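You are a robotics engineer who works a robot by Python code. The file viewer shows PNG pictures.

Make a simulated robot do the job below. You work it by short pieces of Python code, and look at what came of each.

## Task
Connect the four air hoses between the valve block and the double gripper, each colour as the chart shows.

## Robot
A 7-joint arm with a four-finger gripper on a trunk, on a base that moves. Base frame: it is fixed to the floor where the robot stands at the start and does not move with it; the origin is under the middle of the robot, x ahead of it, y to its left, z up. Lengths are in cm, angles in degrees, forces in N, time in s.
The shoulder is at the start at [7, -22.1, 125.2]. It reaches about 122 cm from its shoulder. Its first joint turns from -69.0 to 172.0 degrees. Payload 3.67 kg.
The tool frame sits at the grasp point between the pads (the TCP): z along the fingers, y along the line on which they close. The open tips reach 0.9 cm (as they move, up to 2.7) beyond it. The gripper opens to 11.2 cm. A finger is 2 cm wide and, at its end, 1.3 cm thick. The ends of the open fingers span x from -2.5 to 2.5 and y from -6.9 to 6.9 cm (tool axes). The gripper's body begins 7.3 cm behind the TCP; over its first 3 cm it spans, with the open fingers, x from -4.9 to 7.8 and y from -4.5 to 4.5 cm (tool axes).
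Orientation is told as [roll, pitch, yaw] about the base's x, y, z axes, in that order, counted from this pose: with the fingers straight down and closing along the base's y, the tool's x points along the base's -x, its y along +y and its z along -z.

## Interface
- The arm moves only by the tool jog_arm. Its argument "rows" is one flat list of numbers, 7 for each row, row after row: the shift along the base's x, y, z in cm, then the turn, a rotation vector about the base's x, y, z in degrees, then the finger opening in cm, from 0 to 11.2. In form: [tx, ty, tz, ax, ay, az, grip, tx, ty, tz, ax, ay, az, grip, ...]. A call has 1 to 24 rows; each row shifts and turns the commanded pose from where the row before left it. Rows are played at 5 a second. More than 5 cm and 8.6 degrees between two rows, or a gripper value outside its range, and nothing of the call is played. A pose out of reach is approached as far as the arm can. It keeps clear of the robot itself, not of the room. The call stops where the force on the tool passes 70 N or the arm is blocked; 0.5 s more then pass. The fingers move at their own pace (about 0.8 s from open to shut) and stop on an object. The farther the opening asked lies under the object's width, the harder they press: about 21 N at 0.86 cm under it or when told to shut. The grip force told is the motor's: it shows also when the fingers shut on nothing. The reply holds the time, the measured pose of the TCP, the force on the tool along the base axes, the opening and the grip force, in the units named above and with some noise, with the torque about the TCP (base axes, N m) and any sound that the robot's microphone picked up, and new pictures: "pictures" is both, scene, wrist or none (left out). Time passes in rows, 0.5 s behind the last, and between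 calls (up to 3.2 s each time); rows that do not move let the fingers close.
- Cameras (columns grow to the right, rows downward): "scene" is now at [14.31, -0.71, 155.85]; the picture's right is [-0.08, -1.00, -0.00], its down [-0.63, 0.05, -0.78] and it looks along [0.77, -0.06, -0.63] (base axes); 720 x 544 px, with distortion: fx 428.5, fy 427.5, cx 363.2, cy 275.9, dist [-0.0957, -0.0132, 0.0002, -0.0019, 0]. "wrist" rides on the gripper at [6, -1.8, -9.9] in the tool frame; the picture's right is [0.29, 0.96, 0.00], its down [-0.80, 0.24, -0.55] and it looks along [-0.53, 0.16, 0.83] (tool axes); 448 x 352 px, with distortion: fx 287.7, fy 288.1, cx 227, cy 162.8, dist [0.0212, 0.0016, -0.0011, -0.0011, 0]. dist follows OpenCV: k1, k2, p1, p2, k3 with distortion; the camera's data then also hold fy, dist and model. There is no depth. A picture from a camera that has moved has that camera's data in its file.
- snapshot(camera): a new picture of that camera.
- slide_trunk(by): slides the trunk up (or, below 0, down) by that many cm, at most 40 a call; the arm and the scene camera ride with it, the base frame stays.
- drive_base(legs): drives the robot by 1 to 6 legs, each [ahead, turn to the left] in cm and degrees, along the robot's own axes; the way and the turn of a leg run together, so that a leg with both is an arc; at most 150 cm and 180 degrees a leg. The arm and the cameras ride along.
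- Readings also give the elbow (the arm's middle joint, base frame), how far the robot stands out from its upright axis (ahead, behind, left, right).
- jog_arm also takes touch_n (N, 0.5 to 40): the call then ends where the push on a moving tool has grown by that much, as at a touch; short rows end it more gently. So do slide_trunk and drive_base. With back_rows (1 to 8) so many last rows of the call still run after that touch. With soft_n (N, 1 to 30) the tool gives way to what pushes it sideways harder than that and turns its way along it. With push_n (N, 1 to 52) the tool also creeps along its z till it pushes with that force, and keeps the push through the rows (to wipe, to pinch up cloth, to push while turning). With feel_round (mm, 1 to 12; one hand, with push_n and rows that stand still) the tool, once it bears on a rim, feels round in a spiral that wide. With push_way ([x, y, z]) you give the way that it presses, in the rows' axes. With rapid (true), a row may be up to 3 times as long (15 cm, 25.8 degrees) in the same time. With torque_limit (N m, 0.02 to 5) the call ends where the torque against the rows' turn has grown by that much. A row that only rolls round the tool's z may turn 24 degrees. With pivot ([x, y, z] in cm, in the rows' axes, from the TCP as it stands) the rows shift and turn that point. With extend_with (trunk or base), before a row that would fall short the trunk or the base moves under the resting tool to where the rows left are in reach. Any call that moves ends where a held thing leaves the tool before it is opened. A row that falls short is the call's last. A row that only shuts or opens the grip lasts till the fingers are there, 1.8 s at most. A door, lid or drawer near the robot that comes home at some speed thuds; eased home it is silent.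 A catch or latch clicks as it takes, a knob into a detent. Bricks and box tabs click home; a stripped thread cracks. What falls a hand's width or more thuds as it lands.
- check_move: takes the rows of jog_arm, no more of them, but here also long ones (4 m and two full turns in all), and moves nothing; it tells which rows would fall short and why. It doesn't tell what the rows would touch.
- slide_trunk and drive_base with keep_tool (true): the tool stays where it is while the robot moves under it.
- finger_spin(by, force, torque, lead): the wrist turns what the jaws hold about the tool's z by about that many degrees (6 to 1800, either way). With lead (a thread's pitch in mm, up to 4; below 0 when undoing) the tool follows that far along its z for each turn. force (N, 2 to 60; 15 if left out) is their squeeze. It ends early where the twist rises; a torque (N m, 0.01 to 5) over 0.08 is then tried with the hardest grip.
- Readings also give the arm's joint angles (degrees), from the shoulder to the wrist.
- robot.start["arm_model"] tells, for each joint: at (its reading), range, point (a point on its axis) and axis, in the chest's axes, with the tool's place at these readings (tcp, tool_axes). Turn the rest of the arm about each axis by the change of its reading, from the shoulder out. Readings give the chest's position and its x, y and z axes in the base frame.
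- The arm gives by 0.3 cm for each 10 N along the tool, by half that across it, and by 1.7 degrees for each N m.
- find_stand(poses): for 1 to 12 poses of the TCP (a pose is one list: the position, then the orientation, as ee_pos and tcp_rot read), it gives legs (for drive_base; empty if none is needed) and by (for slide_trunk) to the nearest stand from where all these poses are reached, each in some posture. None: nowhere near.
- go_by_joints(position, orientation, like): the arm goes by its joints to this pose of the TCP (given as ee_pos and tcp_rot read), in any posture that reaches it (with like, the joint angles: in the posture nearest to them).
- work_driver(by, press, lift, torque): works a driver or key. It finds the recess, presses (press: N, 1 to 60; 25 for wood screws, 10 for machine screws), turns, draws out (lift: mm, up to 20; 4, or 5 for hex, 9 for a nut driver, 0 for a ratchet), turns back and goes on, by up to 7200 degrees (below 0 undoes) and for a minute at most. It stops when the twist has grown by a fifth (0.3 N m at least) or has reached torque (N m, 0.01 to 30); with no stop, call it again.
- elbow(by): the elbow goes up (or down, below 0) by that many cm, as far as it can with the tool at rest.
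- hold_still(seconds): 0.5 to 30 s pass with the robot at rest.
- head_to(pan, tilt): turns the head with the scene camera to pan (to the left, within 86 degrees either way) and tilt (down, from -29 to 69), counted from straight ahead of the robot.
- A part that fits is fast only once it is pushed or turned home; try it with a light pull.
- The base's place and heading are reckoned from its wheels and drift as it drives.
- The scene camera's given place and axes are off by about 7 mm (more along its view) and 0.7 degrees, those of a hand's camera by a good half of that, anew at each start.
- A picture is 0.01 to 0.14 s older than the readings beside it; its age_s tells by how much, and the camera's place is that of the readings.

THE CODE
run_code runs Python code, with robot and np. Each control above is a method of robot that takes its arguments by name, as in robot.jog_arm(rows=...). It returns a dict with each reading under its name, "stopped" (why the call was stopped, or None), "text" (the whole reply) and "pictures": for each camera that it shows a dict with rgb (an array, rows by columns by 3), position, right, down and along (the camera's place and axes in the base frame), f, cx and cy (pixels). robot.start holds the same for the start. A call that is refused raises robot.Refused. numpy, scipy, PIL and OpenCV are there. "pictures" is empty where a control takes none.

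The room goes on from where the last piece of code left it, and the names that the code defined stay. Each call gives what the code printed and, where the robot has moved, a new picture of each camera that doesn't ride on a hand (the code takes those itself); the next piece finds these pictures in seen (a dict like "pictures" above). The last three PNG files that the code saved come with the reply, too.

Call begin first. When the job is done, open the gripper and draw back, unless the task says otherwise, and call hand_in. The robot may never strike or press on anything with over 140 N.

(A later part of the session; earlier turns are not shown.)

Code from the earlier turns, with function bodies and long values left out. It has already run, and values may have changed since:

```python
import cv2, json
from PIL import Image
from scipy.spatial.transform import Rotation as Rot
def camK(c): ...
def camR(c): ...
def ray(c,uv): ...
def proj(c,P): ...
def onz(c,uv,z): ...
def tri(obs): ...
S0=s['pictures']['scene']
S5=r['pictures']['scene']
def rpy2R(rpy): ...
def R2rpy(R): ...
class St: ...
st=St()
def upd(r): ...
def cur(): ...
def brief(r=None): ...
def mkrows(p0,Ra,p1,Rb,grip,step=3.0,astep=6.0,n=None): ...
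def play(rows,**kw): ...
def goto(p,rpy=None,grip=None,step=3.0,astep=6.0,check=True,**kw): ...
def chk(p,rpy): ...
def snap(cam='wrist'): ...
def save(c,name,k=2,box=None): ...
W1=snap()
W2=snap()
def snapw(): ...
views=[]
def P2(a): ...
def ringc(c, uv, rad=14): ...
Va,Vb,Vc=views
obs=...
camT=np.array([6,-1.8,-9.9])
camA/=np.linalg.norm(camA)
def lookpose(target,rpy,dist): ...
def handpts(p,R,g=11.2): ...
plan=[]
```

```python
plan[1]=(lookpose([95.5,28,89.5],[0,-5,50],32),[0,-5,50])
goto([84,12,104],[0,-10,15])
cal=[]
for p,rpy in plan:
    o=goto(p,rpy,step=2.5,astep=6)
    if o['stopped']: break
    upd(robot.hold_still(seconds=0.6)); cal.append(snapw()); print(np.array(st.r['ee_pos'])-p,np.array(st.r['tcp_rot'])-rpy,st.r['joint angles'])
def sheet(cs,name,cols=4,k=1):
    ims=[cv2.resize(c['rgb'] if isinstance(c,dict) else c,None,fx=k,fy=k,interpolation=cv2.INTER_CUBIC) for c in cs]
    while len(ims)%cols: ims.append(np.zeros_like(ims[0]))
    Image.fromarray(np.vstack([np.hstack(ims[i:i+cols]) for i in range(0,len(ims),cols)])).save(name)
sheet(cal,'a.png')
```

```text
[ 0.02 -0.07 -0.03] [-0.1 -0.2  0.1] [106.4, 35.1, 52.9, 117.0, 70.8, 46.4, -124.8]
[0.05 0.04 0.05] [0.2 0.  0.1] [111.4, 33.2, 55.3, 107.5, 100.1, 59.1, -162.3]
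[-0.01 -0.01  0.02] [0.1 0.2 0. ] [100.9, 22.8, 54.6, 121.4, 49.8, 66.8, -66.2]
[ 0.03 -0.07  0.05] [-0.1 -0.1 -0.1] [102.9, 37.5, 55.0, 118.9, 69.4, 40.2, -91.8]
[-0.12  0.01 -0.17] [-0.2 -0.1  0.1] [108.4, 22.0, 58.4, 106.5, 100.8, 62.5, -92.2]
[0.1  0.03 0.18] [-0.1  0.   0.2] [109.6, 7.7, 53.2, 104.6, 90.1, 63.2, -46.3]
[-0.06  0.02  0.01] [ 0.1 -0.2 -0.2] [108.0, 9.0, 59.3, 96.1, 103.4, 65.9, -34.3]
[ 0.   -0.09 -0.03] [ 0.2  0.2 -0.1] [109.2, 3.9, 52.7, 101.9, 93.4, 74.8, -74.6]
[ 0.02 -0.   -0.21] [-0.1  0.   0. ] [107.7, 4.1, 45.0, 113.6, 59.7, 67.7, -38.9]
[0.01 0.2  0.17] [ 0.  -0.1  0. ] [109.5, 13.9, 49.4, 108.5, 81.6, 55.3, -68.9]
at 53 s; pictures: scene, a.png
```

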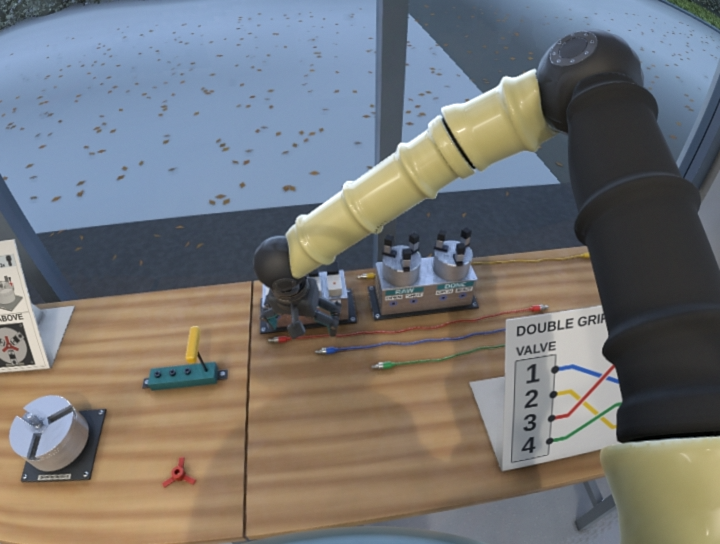

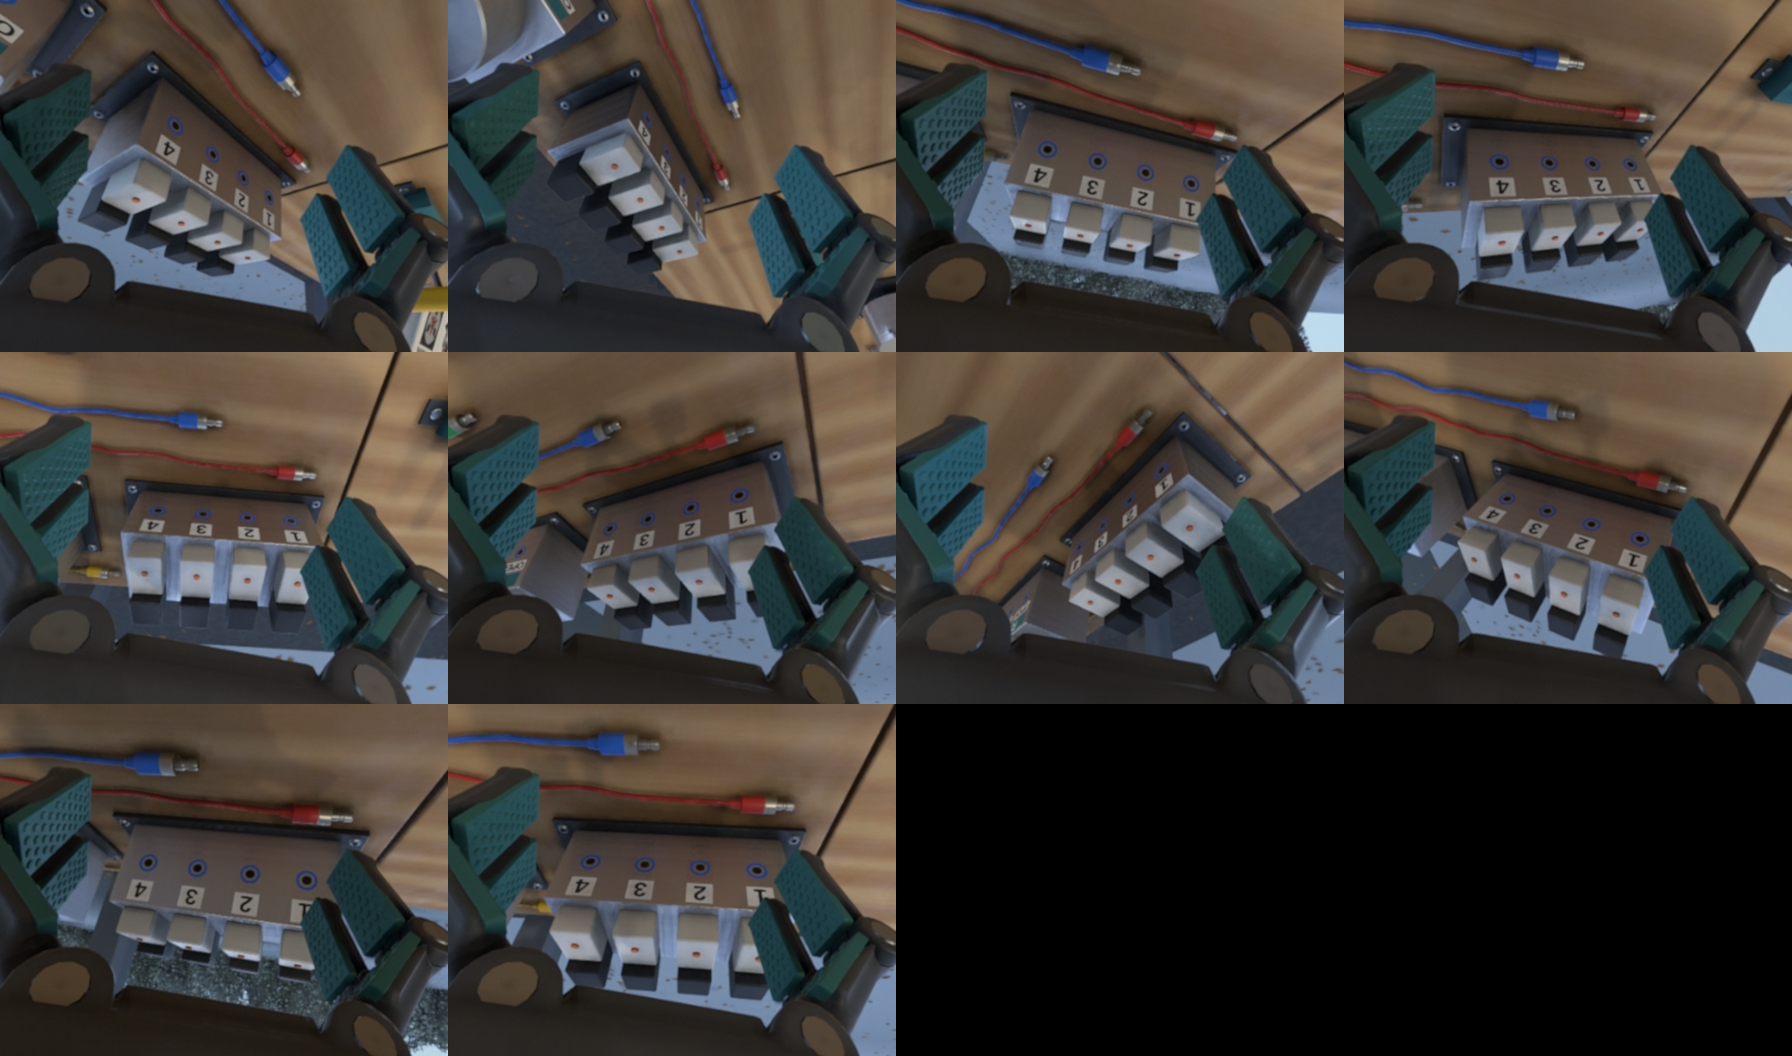

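```python
for c in cal+views:
    R=rpy2R(c['rot']); print(R.T@(c['position']-c['tcp']), Rot.from_matrix(R.T@camR(c).T).as_rotvec(degrees=True))
man=[ # sheet coords: ports 1..4, dots 1..4
 ([(269,198),(243,177),(213,155),(175,125)],[(248,257),(217,241),(180,223),(135,200)]),
 ([None,None,None,None],[(680,252),(661,228),(640,200),(612,166)]),
 ([(1191,183),(1145,172),(1097,161),(1047,149)],[(1178,254),(1128,245),(1079,236),(1028,226)]),
 ([(1630,164),(1592,163),(1549,162),(1499,162)],[(1638,229),(1600,233),(1554,238),(1501,243)]),
 ([(291,521),(247,517),(203,514),(158,510)],[(297,583),(247,580),(196,576),(145,573)]),
 ([(738,495),(690,508),(648,519),(610,528)],[None,(699,581),(651,589),(609,596)]),
 ([None,None,None,None],[(1189,527),(1150,557),(1117,582),(1089,603)]),
 ([(1639,539),(1591,524),(1547,510),(1507,499)],[(1616,614),(1563,594),(1516,576),(1474,560)]),
 ([(306,880),(250,874),(197,868),(148,862)],[None,None,None,None]),
 ([(757,870),(699,867),(644,864),(590,861)],[None,(696,954),(634,949),(574,945)])]
def dotc(c,uv,rad=5):
    im=c['rgb'].astype(float);u,v=uv
    for it in range(2):
        x0,y0=int(round(u))-rad,int(round(v))-rad; pt=im[y0:y0+2*rad+1,x0:x0+2*rad+1]
        b=pt[...,0]-pt[...,2]; b=b-np.median(np.r_[b[0],b[-1],b[:,0],b[:,-1]]); wgt=np.clip(b-0.3*b.max(),0,None)
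        yy,xx=np.mgrid[:2*rad+1,:2*rad+1]; u=x0+(wgt*xx).sum()/wgt.sum(); v=y0+(wgt*yy).sum()/wgt.sum()
    return np.array([u,v])
OBS=[]
for i,(c,(ps,ds)) in enumerate(zip(cal,man)):
    off=np.array([448*(i%4),352*(i//4)])
    for j,a in enumerate(ps):
        if a: OBS.append((c,'v%d'%(j+1),ringc(c,np.array(a)-off,13)))
    for j,a in enumerate(ds):
        if a: OBS.append((c,'d%d'%(j+1),dotc(c,np.array(a)-off)))
obs['v3'].pop(); obs['v2'].append((Vc,(853,381)))
for k,o in obs.items():
    for c,a in o:
        if c is not W1 and c is not W2: OBS.append((c,k,ringc(c,P2(a),13)))
from scipy.optimize import least_squares
def corr(c,h):
    d=dict(c); Rc=camR(c).T; d['position']=np.array(c['position'])+Rc@h[:3]; Rn=Rc@Rot.from_rotvec(h[3:6],degrees=True).as_matrix()
    d['right'],d['down'],d['along']=Rn.T; return d
def BA(OBS,h0=np.zeros(6),pv=True,sp=0.05,sr=0.1,spx=0.4):
    names=sorted({k for c,k,u in OBS}); cams=[]
    for c,k,u in OBS:
        if not any(c is x for x in cams): cams.append(c)
    ci=[[i for i,x in enumerate(cams) if x is c][0] for c,k,u in OBS]
    P0=np.array([tri([(corr(c,h0),u) for c,k,u in OBS if k==n])[0] for n in names])
    def f(x):
        h=x[:6];P=x[6:6+3*len(names)].reshape(-1,3); e=x[6+3*len(names):].reshape(-1,6)
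        cc=[corr(c,h+e[i]) for i,c in enumerate(cams)]
        res=[(proj(cc[i],P[names.index(k)])-u)/spx for i,(c,k,u) in zip(ci,OBS)]
        return np.r_[np.ravel(res),(e/np.r_[[sp]*3,[sr]*3]).ravel(),h/np.r_[[.5]*3,[.6]*3]]
    sol=least_squares(f,np.r_[h0,P0.ravel(),np.zeros(6*len(cams))],loss='soft_l1')
    x=sol.x; cov=np.linalg.inv(sol.jac.T@sol.jac)
    print('h',x[:6],'sd',np.sqrt(np.diag(cov))[:6],'px rms',np.sqrt(np.mean(sol.fun[:2*len(OBS)]**2))*spx)
    print(x[6+3*len(names):].reshape(-1,6))
    return x[:6],dict(zip(names,x[6:6+3*len(names)].reshape(-1,3)))
H,PT=BA(OBS); print(PT)
```

```text
[ 6.08 -1.72 -9.9 ] [-28.88 -21.51  71.18]
[ 5.99 -1.73 -9.84] [-29.01 -21.44  71.11]
[ 6.02 -1.73 -9.87] [-28.83 -21.46  70.84]
[ 6.27 -1.75 -9.77] [-28.98 -21.44  70.92]
[ 6.01 -1.78 -9.8 ] [-29.   -21.37  70.83]
[ 6.13 -1.77 -9.87] [-28.98 -21.47  70.99]
[ 6.03 -1.87 -9.73] [-28.93 -21.37  70.97]
[ 6.16 -1.8  -9.86] [-28.77 -21.62  71.11]
[ 6.15 -1.74 -9.99] [-28.9  -21.55  71.01]
[ 6.02 -1.98 -9.8 ] [-28.75 -21.46  71.01]
[ 6.21 -1.86 -9.79] [-28.9  -21.43  71.05]
[ 6.09 -1.74 -9.9 ] [-29.   -21.31  71.06]
[ 5.95 -1.69 -9.79] [-28.86 -21.54  71.01]
h [ 0.63 -0.44 -1.23 -0.31  0.07 -0.49] sd [0.14 0.12 0.19 0.17 0.25 0.22] px rms 0.9414211612561676
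[[ 0.02  0.04  0.04 -0.06  0.01 -0.01]
 [ 0.   -0.04 -0.    0.07  0.01 -0.  ]
 [-0.01 -0.07 -0.02  0.08 -0.01  0.09]
 [-0.03  0.06  0.   -0.08 -0.07 -0.03]
 [-0.01 -0.02 -0.01  0.05 -0.02  0.02]
 [-0.02 -0.08  0.    0.13 -0.04 -0.02]
 [ 0.    0.01 -0.01 -0.02 -0.01  0.  ]
 [ 0.03 -0.    0.02  0.01  0.07 -0.04]
 [-0.02  0.02  0.02 -0.03 -0.03 -0.01]
 [ 0.05  0.02 -0.04 -0.03  0.06 -0.02]
 [ 0.02  0.04 -0.   -0.08  0.04 -0.02]
 [-0.03 -0.01  0.01  0.02 -0.07  0.03]
 [ 0.02  0.   -0.02 -0.02  0.09  0.01]]
{'d1': array([97.06, 35.45, 95.96]), 'd2': array([97.22, 30.86, 95.97]), 'd3': array([97.38, 26.27, 95.97]), 'd4': array([97.56, 21.67, 95.97]), 'g1': array([95.07,  8.34, 90.14]), 'v1': array([94.56, 35.34, 89.54]), 'v2': array([94.72, 30.75, 89.55]), 'v3': array([94.91, 26.15, 89.55]), 'v4': array([95.08, 21.56, 89.56])}
at 53 s; pictures: none, as the robot has not moved
```

```python
res=[np.linalg.norm(proj(corr(c,H),PT[k])-u) for c,k,u in OBS]
print([(k,round(x,1)) for (c,k,u),x in zip(OBS,res)])
OBS2=[o for o,x in zip(OBS,res) if x<1.8 and o[1]!='g1']
H,PT=BA(OBS2,H,sp=0.03,sr=0.05,spx=0.3); print(PT)
```

```text
[('v1', np.float64(10.2)), ('v2', np.float64(0.6)), ('v3', np.float64(0.9)), ('v4', np.float64(1.0)), ('d1', np.float64(0.6)), ('d2', np.float64(0.5)), ('d3', np.float64(0.7)), ('d4', np.float64(1.2)), ('d1', np.float64(0.7)), ('d2', np.float64(0.8)), ('d3', np.float64(0.8)), ('d4', np.float64(0.9)), ('v1', np.float64(1.0)), ('v2', np.float64(1.1)), ('v3', np.float64(1.3)), ('v4', np.float64(1.5)), ('d1', np.float64(1.0)), ('d2', np.float64(1.3)), ('d3', np.float64(1.5)), ('d4', np.float64(1.7)), ('v1', np.float64(1.1)), ('v2', np.float64(1.1)), ('v3', np.float64(1.3)), ('v4', np.float64(1.4)), ('d1', np.float64(1.2)), ('d2', np.float64(1.2)), ('d3', np.float64(1.2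)), ('d4', np.float64(1.5)), ('v1', np.float64(0.4)), ('v2', np.float64(0.6)), ('v3', np.float64(0.6)), ('v4', np.float64(0.6)), ('d1', np.float64(0.4)), ('d2', np.float64(0.5)), ('d3', np.float64(0.5)), ('d4', np.float64(0.6)), ('v1', np.float64(1.9)), ('v2', np.float64(1.7)), ('v3', np.float64(1.5)), ('v4', np.float64(1.4)), ('d2', np.float64(1.6)), ('d3', np.float64(1.7)), ('d4', np.float64(1.6)), ('d1', np.float64(0.3)), ('d2', np.float64(0.2)), ('d3', np.float64(0.2)), ('d4', np.float64(0.4)), ('v1', np.float64(0.8)), ('v2', np.float64(0.8)), ('v3', np.float64(0.7)), ('v4', np.float64(0.8)), ('d1', np.float64(0.8)), ('d2', np.float64(0.8)), ('d3', np.float64(0.9)), ('d4', np.float64(1.0)), ('v1', np.float64(0.9)), ('v2', np.float64(0.7)), ('v3', np.float64(0.6)), ('v4', np.float64(0.5)), ('v1', np.float64(1.2)), ('v2', np.float64(1.0)), ('v3', np.float64(0.9)), ('v4', np.float64(0.8)), ('d2', np.float64(1.3)), ('d3', np.float64(1.1)), ('d4', np.float64(0.9)), ('v1', np.float64(0.9)), ('v2', np.float64(1.0)), ('v2', np.float64(6.4)), ('v2', np.float64(1.2)), ('v3', np.float64(1.1)), ('v3', np.float64(0.7)), ('v4', np.float64(0.7)), ('g1', np.float64(0.8)), ('g1', np.float64(0.7))]
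h [ 0.62 -0.4  -1.24 -0.24  0.13 -0.44] sd [0.11 0.09 0.14 0.13 0.2  0.15] px rms 0.10973868064009511
[[ 0.02  0.05  0.02 -0.03  0.01 -0.01]
 [-0.   -0.04 -0.    0.04  0.    0.  ]
 [-0.01 -0.09 -0.01  0.04 -0.01  0.06]
 [-0.03  0.07  0.01 -0.05 -0.05 -0.01]
 [-0.01 -0.03 -0.    0.03 -0.01  0.01]
 [-0.02 -0.11  0.    0.07 -0.03  0.  ]
 [-0.    0.   -0.01 -0.01 -0.01 -0.  ]
 [ 0.04 -0.    0.02  0.    0.05 -0.02]
 [-0.02  0.02  0.01 -0.02 -0.02 -0.  ]
 [ 0.07  0.02 -0.03 -0.02  0.03 -0.01]
 [ 0.02  0.06 -0.   -0.06  0.03 -0.01]
 [ 0.02  0.01 -0.01 -0.01  0.06  0.  ]
 [-0.02 -0.02  0.    0.03 -0.03  0.  ]]
{'d1': array([97.05, 35.46, 95.97]), 'd2': array([97.22, 30.88, 95.98]), 'd3': array([97.38, 26.29, 95.97]), 'd4': array([97.56, 21.7 , 95.97]), 'v1': array([94.57, 35.37, 89.55]), 'v2': array([94.74, 30.77, 89.55]), 'v3': array([94.9 , 26.18, 89.56]), 'v4': array([95.07, 21.58, 89.56])}
at 53 s; pictures: none, as the robot has not moved
```

```python
# nominal camera in tool frame
allv=cal+views
CT=np.mean([rpy2R(c['rot']).T@(c['position']-c['tcp']) for c in allv],0)
CR=Rot.from_matrix([rpy2R(c['rot']).T@camR(c).T for c in allv]).mean().as_matrix()
print(CT,CR.T)
def toolcam(h=None):
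    c=dict(cal[0]); c['position']=CT; c['right'],c['down'],c['along']=CR.T
    return corr(c,H if h is None else h)
def draw(c,sets,name,k=3,box=None):
    im=cv2.resize(c['rgb'],None,fx=k,fy=k,interpolation=cv2.INTER_CUBIC).copy()
    for uvs,col in sets:
        for u in np.atleast_2d(uvs):
            cv2.drawMarker(im,(int(round((u[0]+.5)*k-.5)),int(round((u[1]+.5)*k-.5))),col,cv2.MARKER_CROSS,9,1)
    if box: im=im[box[1]*k:box[3]*k,box[0]*k:box[2]*k]
    if name: Image.fromarray(im).save(name)
    return im
fp=[[x,y,0.9] for x in(-2.5,-.5,.5,2.5) for y in(-5.59,5.59)]
draw(cal[4],[(proj(toolcam(),fp),(255,0,0)),(proj(toolcam(np.zeros(6)),fp),(255,255,0))],'a.png');
print(toolcam()['position'])
```

```text
[ 6.09 -1.78 -9.84] [[ 0.29  0.96 -0.  ]
 [-0.8   0.24 -0.55]
 [-0.53  0.16  0.83]]
[  7.24  -1.48 -10.65]
at 53 s; pictures: a.png
```

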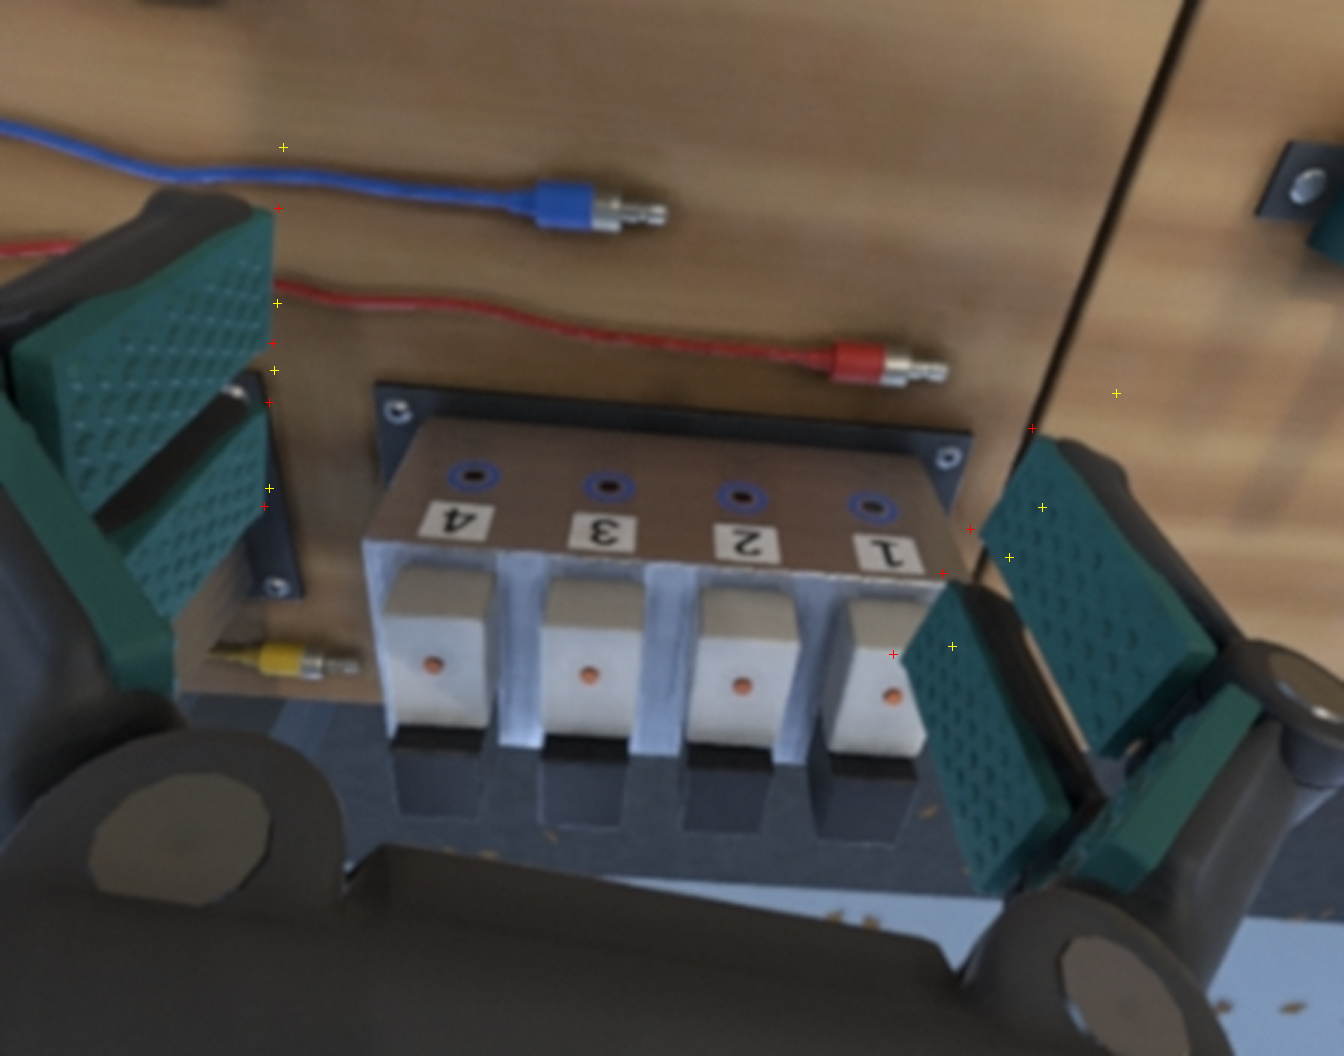

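```python
def look(p,rpy,**kw):
    o=goto(p,rpy,step=2.5,astep=6,**kw); assert not o['stopped']
    upd(robot.hold_still(seconds=0.6)); c=snapw(); return corr(c,H)
gv=[]
goto([84,20,104],[0,-15,-15])
for p,rpy in [([84,12,103],[0,-20,-35]),([85,5,99],[0,-20,-15]),([87,-2,101],[0,-8,-15]),([88,-9,104],[0,0,10]),([88,-6,112],[0,0,0]),([84,14,112],[0,-20,-50])]:
    gv.append(look(p,rpy)); print(st.r['joint angles'],st.r['elbow'])
sheet(gv,'a.png',3,1.4)
```

```text
[119.5, 27.7, 43.1, 121.3, 78.9, 61.1, -53.2] [67.84, -19.87, 153.66]
[119.1, 36.0, 35.7, 123.1, 66.7, 51.3, -72.3] [65.27, -26.62, 152.0]
[122.7, 42.6, 33.6, 115.6, 90.3, 49.6, -100.0] [60.91, -31.28, 152.33]
[124.3, 49.8, 35.1, 109.3, 103.6, 58.4, -144.1] [56.79, -36.15, 150.97]
[130.3, 48.4, 37.3, 110.6, 108.8, 63.3, -133.4] [55.43, -35.33, 154.37]
[132.4, 19.3, 38.8, 119.5, 98.3, 58.5, -46.7] [64.54, -12.75, 165.02]
at 66 s; pictures: scene, a.png
```

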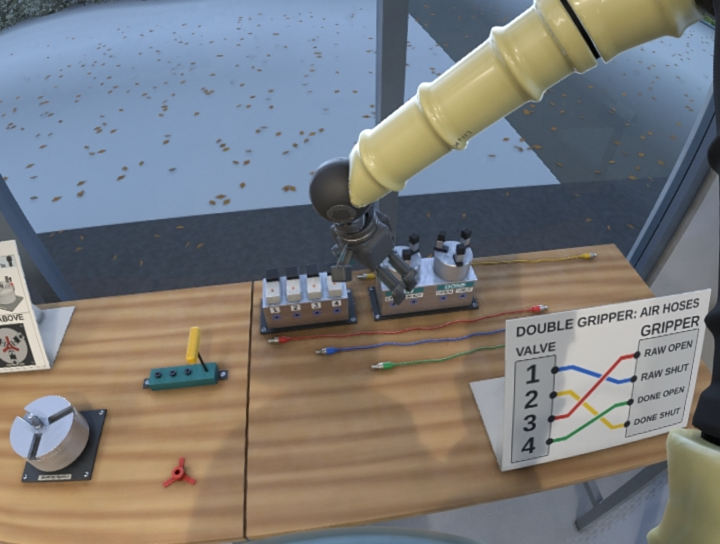

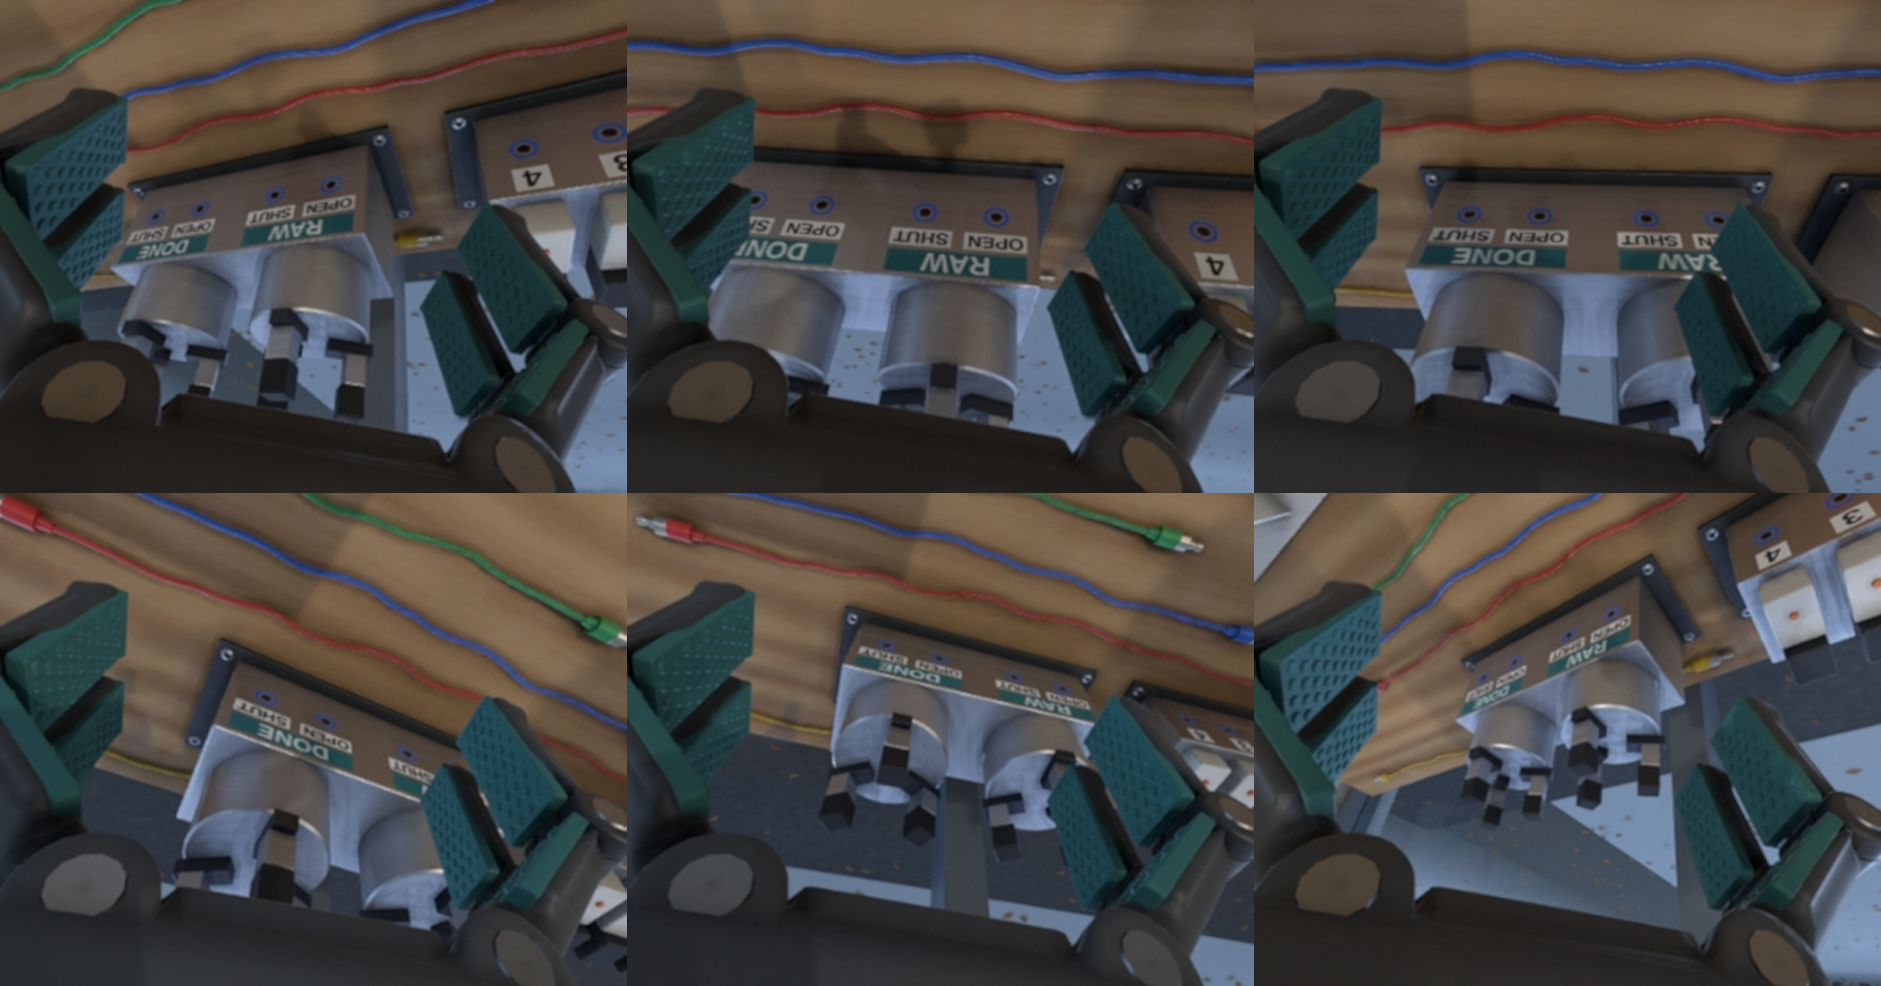

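```python
def shp(i,a,cols=3,k=1.4): 
    w_,h_=int(round(448*k)),int(round(352*k)); return (np.array(a,float)-[w_*(i%cols),h_*(i//cols)]+.5)/k-.5
go={'g1':[(0,(331,184)),(1,(995,217))],'g2':[(0,(274,194)),(1,(925,212)),(2,(1645,218)),(3,(406,754))],'g3':[(0,(200,209)),(1,(821,205)),(2,(1539,216)),(3,(325,720))],'g4':[(0,(155,216)),(2,(1469,214)),(3,(266,698))],'v4':[(0,(524,148)),(1,(1203,231)),(5,(1766,535))]}
for k,o in go.items():
    oo=[(gv[i],ringc(gv[i],shp(i,a),11)) for i,a in o]
    if k=='g1': oo+=[(corr(Vc,H),ringc(Vc,P2((453,288)),12))]
    if k=='g2': oo+=[(corr(Vc,H),ringc(Vc,P2((355,265)),12))]
    if k=='g3': oo+=[(corr(Vc,H),ringc(Vc,P2((200,229)),12))]
    P,e=tri(oo); print(k,P,e)
    if k[0]=='g': PT[k]=P
ims=[draw(gv[i],[],None,4,b) for i,b in [(0,(70,170,290,310)),(5,(120,120,340,260)),(4,(120,130,340,270)),(3,(100,180,320,320))]]
sheet(ims,'a.png',2)
```

```text
g1 [95.63  8.4  89.45] [0.06, 0.07, 0.03]
g2 [95.81  3.61 89.47] [0.06, 0.09, 0.04, 0.06, 0.03]
g3 [96.04 -3.64 89.48] [0.07, 0.08, 0.05, 0.09, 0.11]
g4 [96.24 -8.42 89.53] [0.03, 0.06, 0.03]
v4 [94.92 21.53 89.64] [0.12, 0.07, 0.07]
at 66 s; pictures: a.png
```

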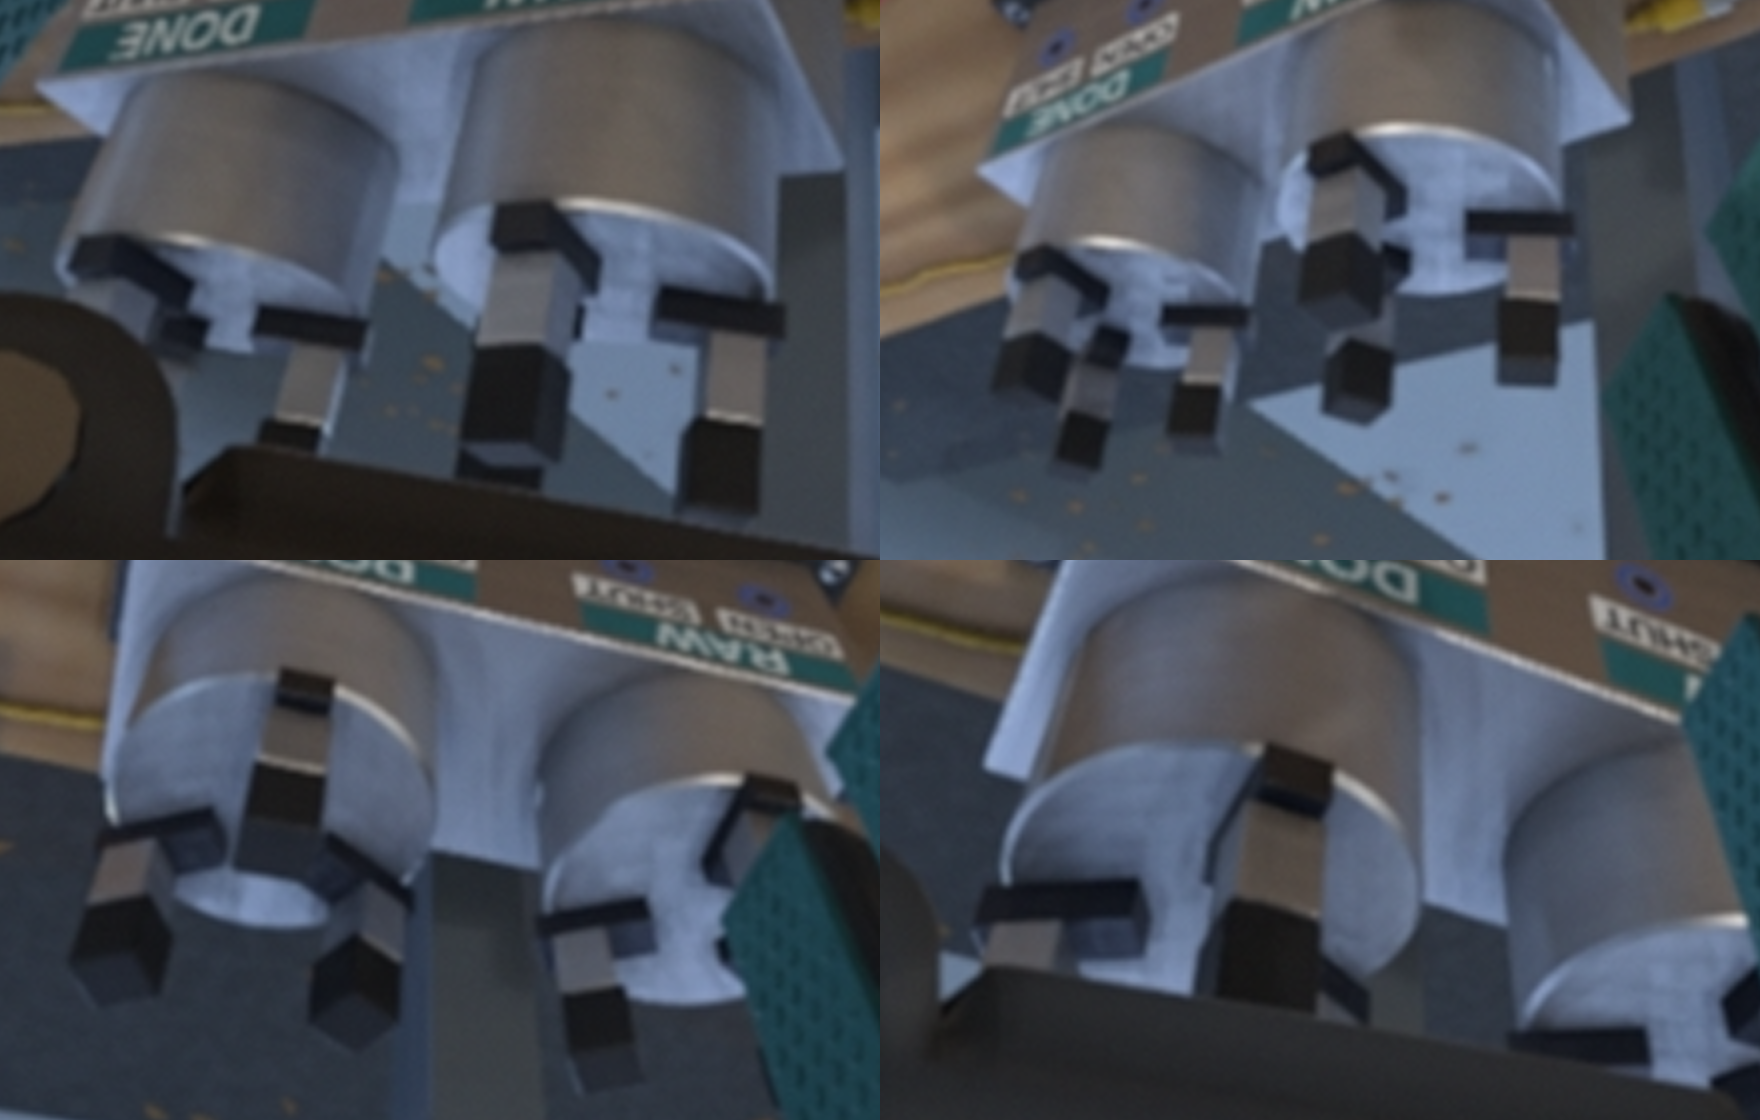

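```python
bx={0:(70,170),5:(120,120),4:(120,130),3:(100,180)};pos={0:(0,0),5:(880,0),4:(0,560),3:(880,560)}
def z4(i,a): return (np.array(a,float)-pos[i]+.5)/4-.5+bx[i]
for n,o in dict(rawslideLo=[(0,(553,202)),(5,(1345,130)),(4,(797,783))],doneslideLoL=[(4,(333,673)),(3,(1333,757)),(5,(1052,246))],doneblackLoL=[(4,(327,779)),(3,(1318,917)),(5,(1040,333))],rawblackLo=[(0,(541,343)),(5,(1348,229))],rawblackHi=[(0,(530,432)),(5,(1342,282))],
  topcornerR=[(0,(37,81)),(5,(978,168))],backL=[(0,(842,168)),(5,(1630,120))]).items():
    print(n,tri([(gv[i],z4(i,a)) for i,a in o]))
C=[corr(c,H) for c in cal]
print('gtop',tri([(corr(Vb,H),P2((205,363))),(corr(Vc,H),P2((505,375)))]))
for n,o in dict(redtip=[(W2,(698,270)),(Va,(501,232))],redsl0=[(W2,(655,258)),(Va,(450,232))],redsl1=[(W2,(620,251)),(Va,(412,234))],
  bluetip=[(W2,(527,124)),(Va,(258,152)),(Vb,(632,287)),(Vc,(886,200))],bsl0=[(W2,(474,108)),(Va,(198,155)),(Vb,(597,265)),(Vc,(845,190))],bsl1=[(W2,(428,98)),(Vb,(570,248)),(Vc,(808,181))],
  screw=[(W2,(288,227)),(Vb,(390,297)),(Vc,(624,282))],vtop=[(W2,(262,344)),(Vb,(387,420))],yeltip=[(W2,(229,387)),(Vb,(248,400))]).items():
    print(n,tri([(corr(c,H),P2(a)) for c,a in o]))
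ims=[draw(cal[i],[],None,8,b) for i,b in [(4,(150,45,250,95)),(8,(270,85,370,135)),(9,(130,15,230,65)),(2,(160,35,260,85))]]
sheet(ims,'a.png',2)
sc=snap('scene'); save(sc,'b.png',6,(290,150,450,320))
```

```text
rawslideLo (array([95.52,  6.61, 99.75]), [0.2, 0.19, 0.05])
doneslideLoL (array([96.03, -5.44, 99.62]), [0.09, 0.03, 0.07])
doneblackLoL (array([ 96.53,  -5.27, 102.74]), [0.09, 0.04, 0.05])
rawblackLo (array([ 95.48,   6.97, 103.  ]), [0.11, 0.11])
rawblackHi (array([ 95.2 ,   7.17, 104.79]), [0.11, 0.11])
topcornerR (array([ 95.76, -10.42,  94.9 ]), [0.1, 0.1])
backL (array([103.57,  11.57,  95.09]), [0.05, 0.05])
gtop (array([95.77, 11.17, 94.2 ]), [0.03, 0.03])
redtip (array([90.66, 37.82, 86.14]), [0.06, 0.06])
redsl0 (array([90.56, 35.41, 86.29]), [0.1, 0.1])
redsl1 (array([90.63, 33.6 , 86.38]), [0.15, 0.15])
bluetip (array([86.48, 27.21, 85.95]), [0.1, 0.08, 0.12, 0.11])
bsl0 (array([86.45, 24.74, 86.27]), [0.17, 0.16, 0.03, 0.11])
bsl1 (array([86.74, 23.06, 86.  ]), [0.09, 0.12, 0.06])
screw (array([95.19, 18.11, 85.69]), [0.1, 0.01, 0.1])
vtop (array([95.25, 19.17, 93.44]), [0.06, 0.06])
yeltip (array([109.09,  15.67,  85.64]), [0.08, 0.08])
at 66 s; pictures: a.png, b.png
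```

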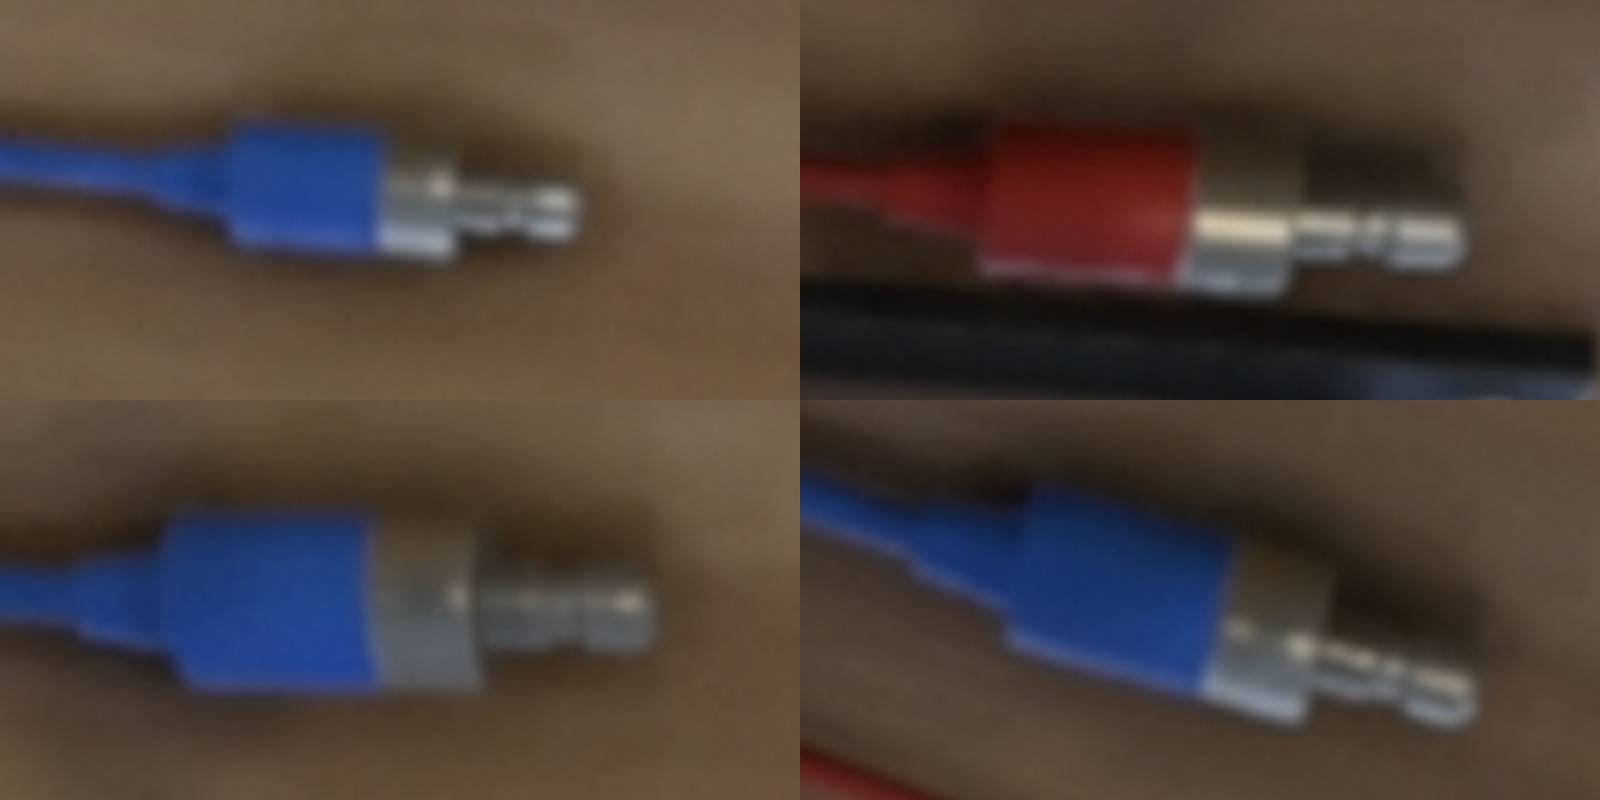

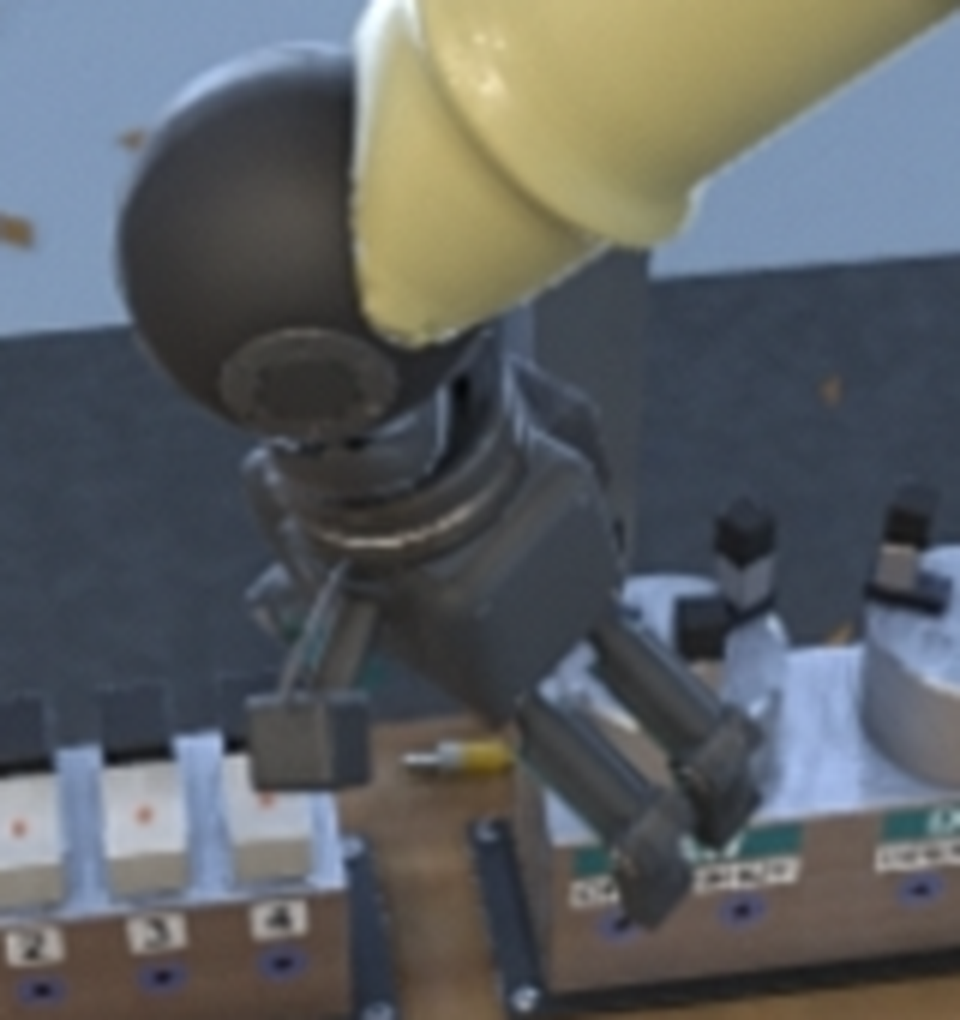

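```python
goto([78,30,122],[0,0,-60],grip=1.5)
goto([70,36,132],[0,0,-78],grip=1.5); brief()
r=upd(robot.head_to(pan=12,tilt=30)); sc=r['pictures']['scene']
p,R=cur()
T=lambda pts: p+np.array(pts,float)@R.T
u=proj(sc,T([[0,0,-6]])).astype(int); print(u)
sets=[(proj(sc,T([[x,y,z] for x in(-4.9,7.8) for y in(-4.5,4.5) for z in(-7.3,-10.3)])),(255,0,0)),(proj(sc,T([[x,0,2.7] for x in(-2.5,2.5)])),(255,255,0))]
draw(sc,sets,'a.png',4,(u[0]-130,max(u[1]-150,0),u[0]+130,u[1]+110))
wc=snapw(); draw(wc,[(proj(toolcam(),[[x,y,2.7] for x in(-2.5,-.5,.5,2.5) for y in(-.75,.75)]),(255,0,0))],'b.png',2);
```

```text
t 69.6 pos [70.06, 35.83, 132.2] rot [0.1, 0.1, -78.1] F [-0.7, 0.3, -0.7] T [-0.02, 0.01, 0.01] w 1.44 gf 0.1 
   q [142.4, 13.7, 62.0, 114.9, 135.9, 64.2, -24.0] elb [58.2, -6.86, 172.79] STOP: None []
[351 314]
at 71 s; pictures: scene, a.png, b.png
```

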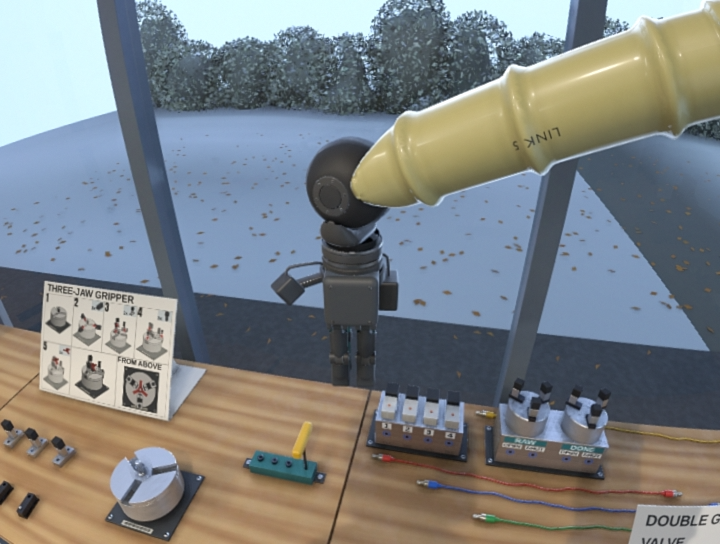

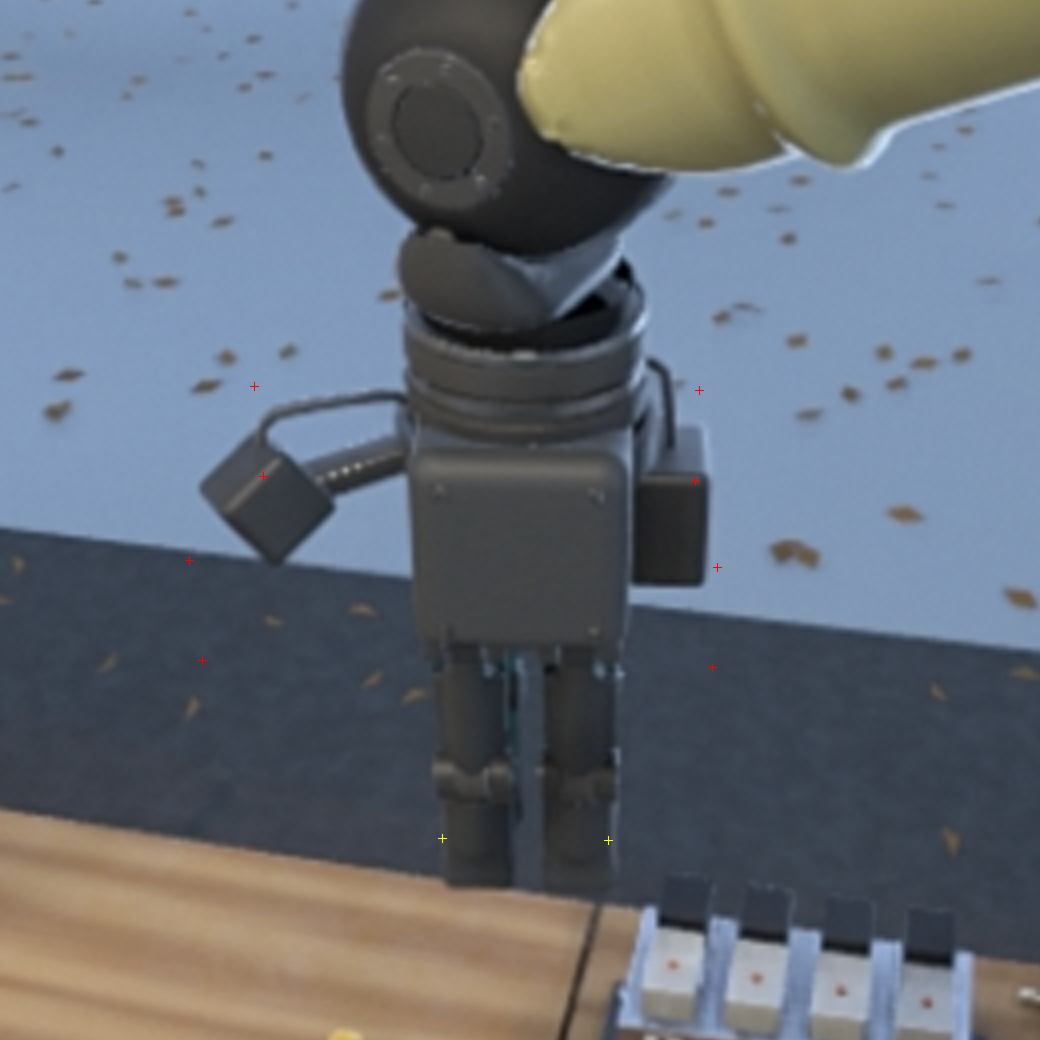

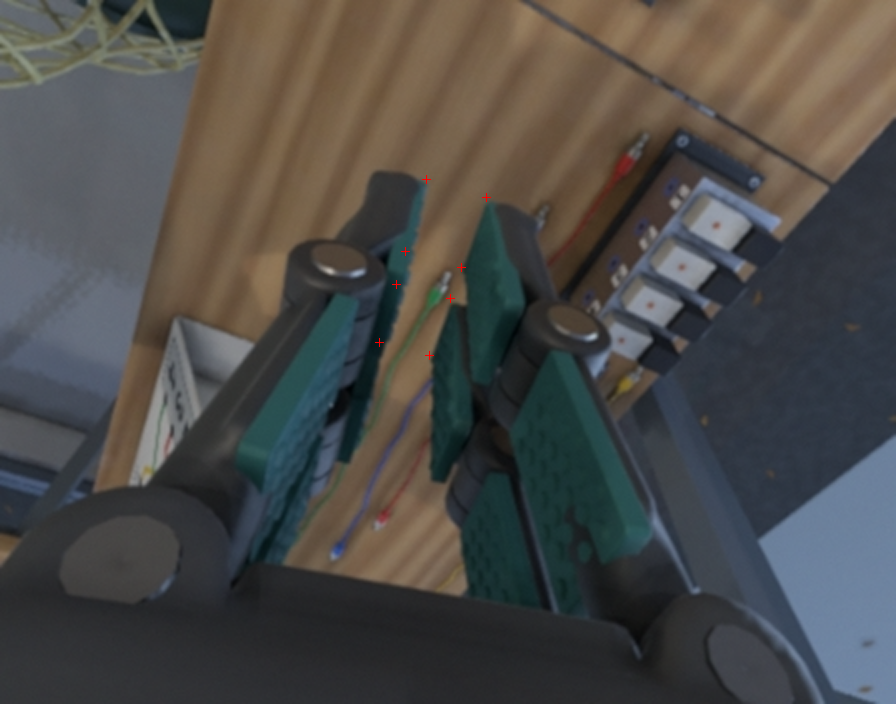

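```python
sc1=sc; p1,R1=cur()
goto([70,36,132],[0,0,-163],grip=1.5,astep=8); brief()
sc2=snap('scene'); p,R=cur()
T=lambda pts: p+np.array(pts,float)@R.T
u=proj(sc2,T([[0,0,-6]])).astype(int); print(u)
sets=[(proj(sc2,T([[-4.9,y,z] for y in(-2,-1,0,1,2) for z in(-7,-8,-9,-10,-11,-12)])),(255,0,0)),(proj(sc2,T([[-2.5,y,2.7] for y in(-.72,.72)])),(255,255,0))]
draw(sc2,sets,'a.png',5,(u[0]-100,max(u[1]-110,0),u[0]+100,u[1]+100));
```

```text
t 73.5 pos [69.74, 36.16, 131.97] rot [-0.3, 0.0, -162.8] F [0.7, 0.7, 0.3] T [-0.04, -0.03, 0.02] w 1.44 gf 0.1 
   q [147.0, 10.7, 57.1, 114.9, 141.6, 60.0, 55.9] elb [55.31, -4.68, 175.41] STOP: None []
[347 317]
at 74 s; pictures: scene, a.png
```

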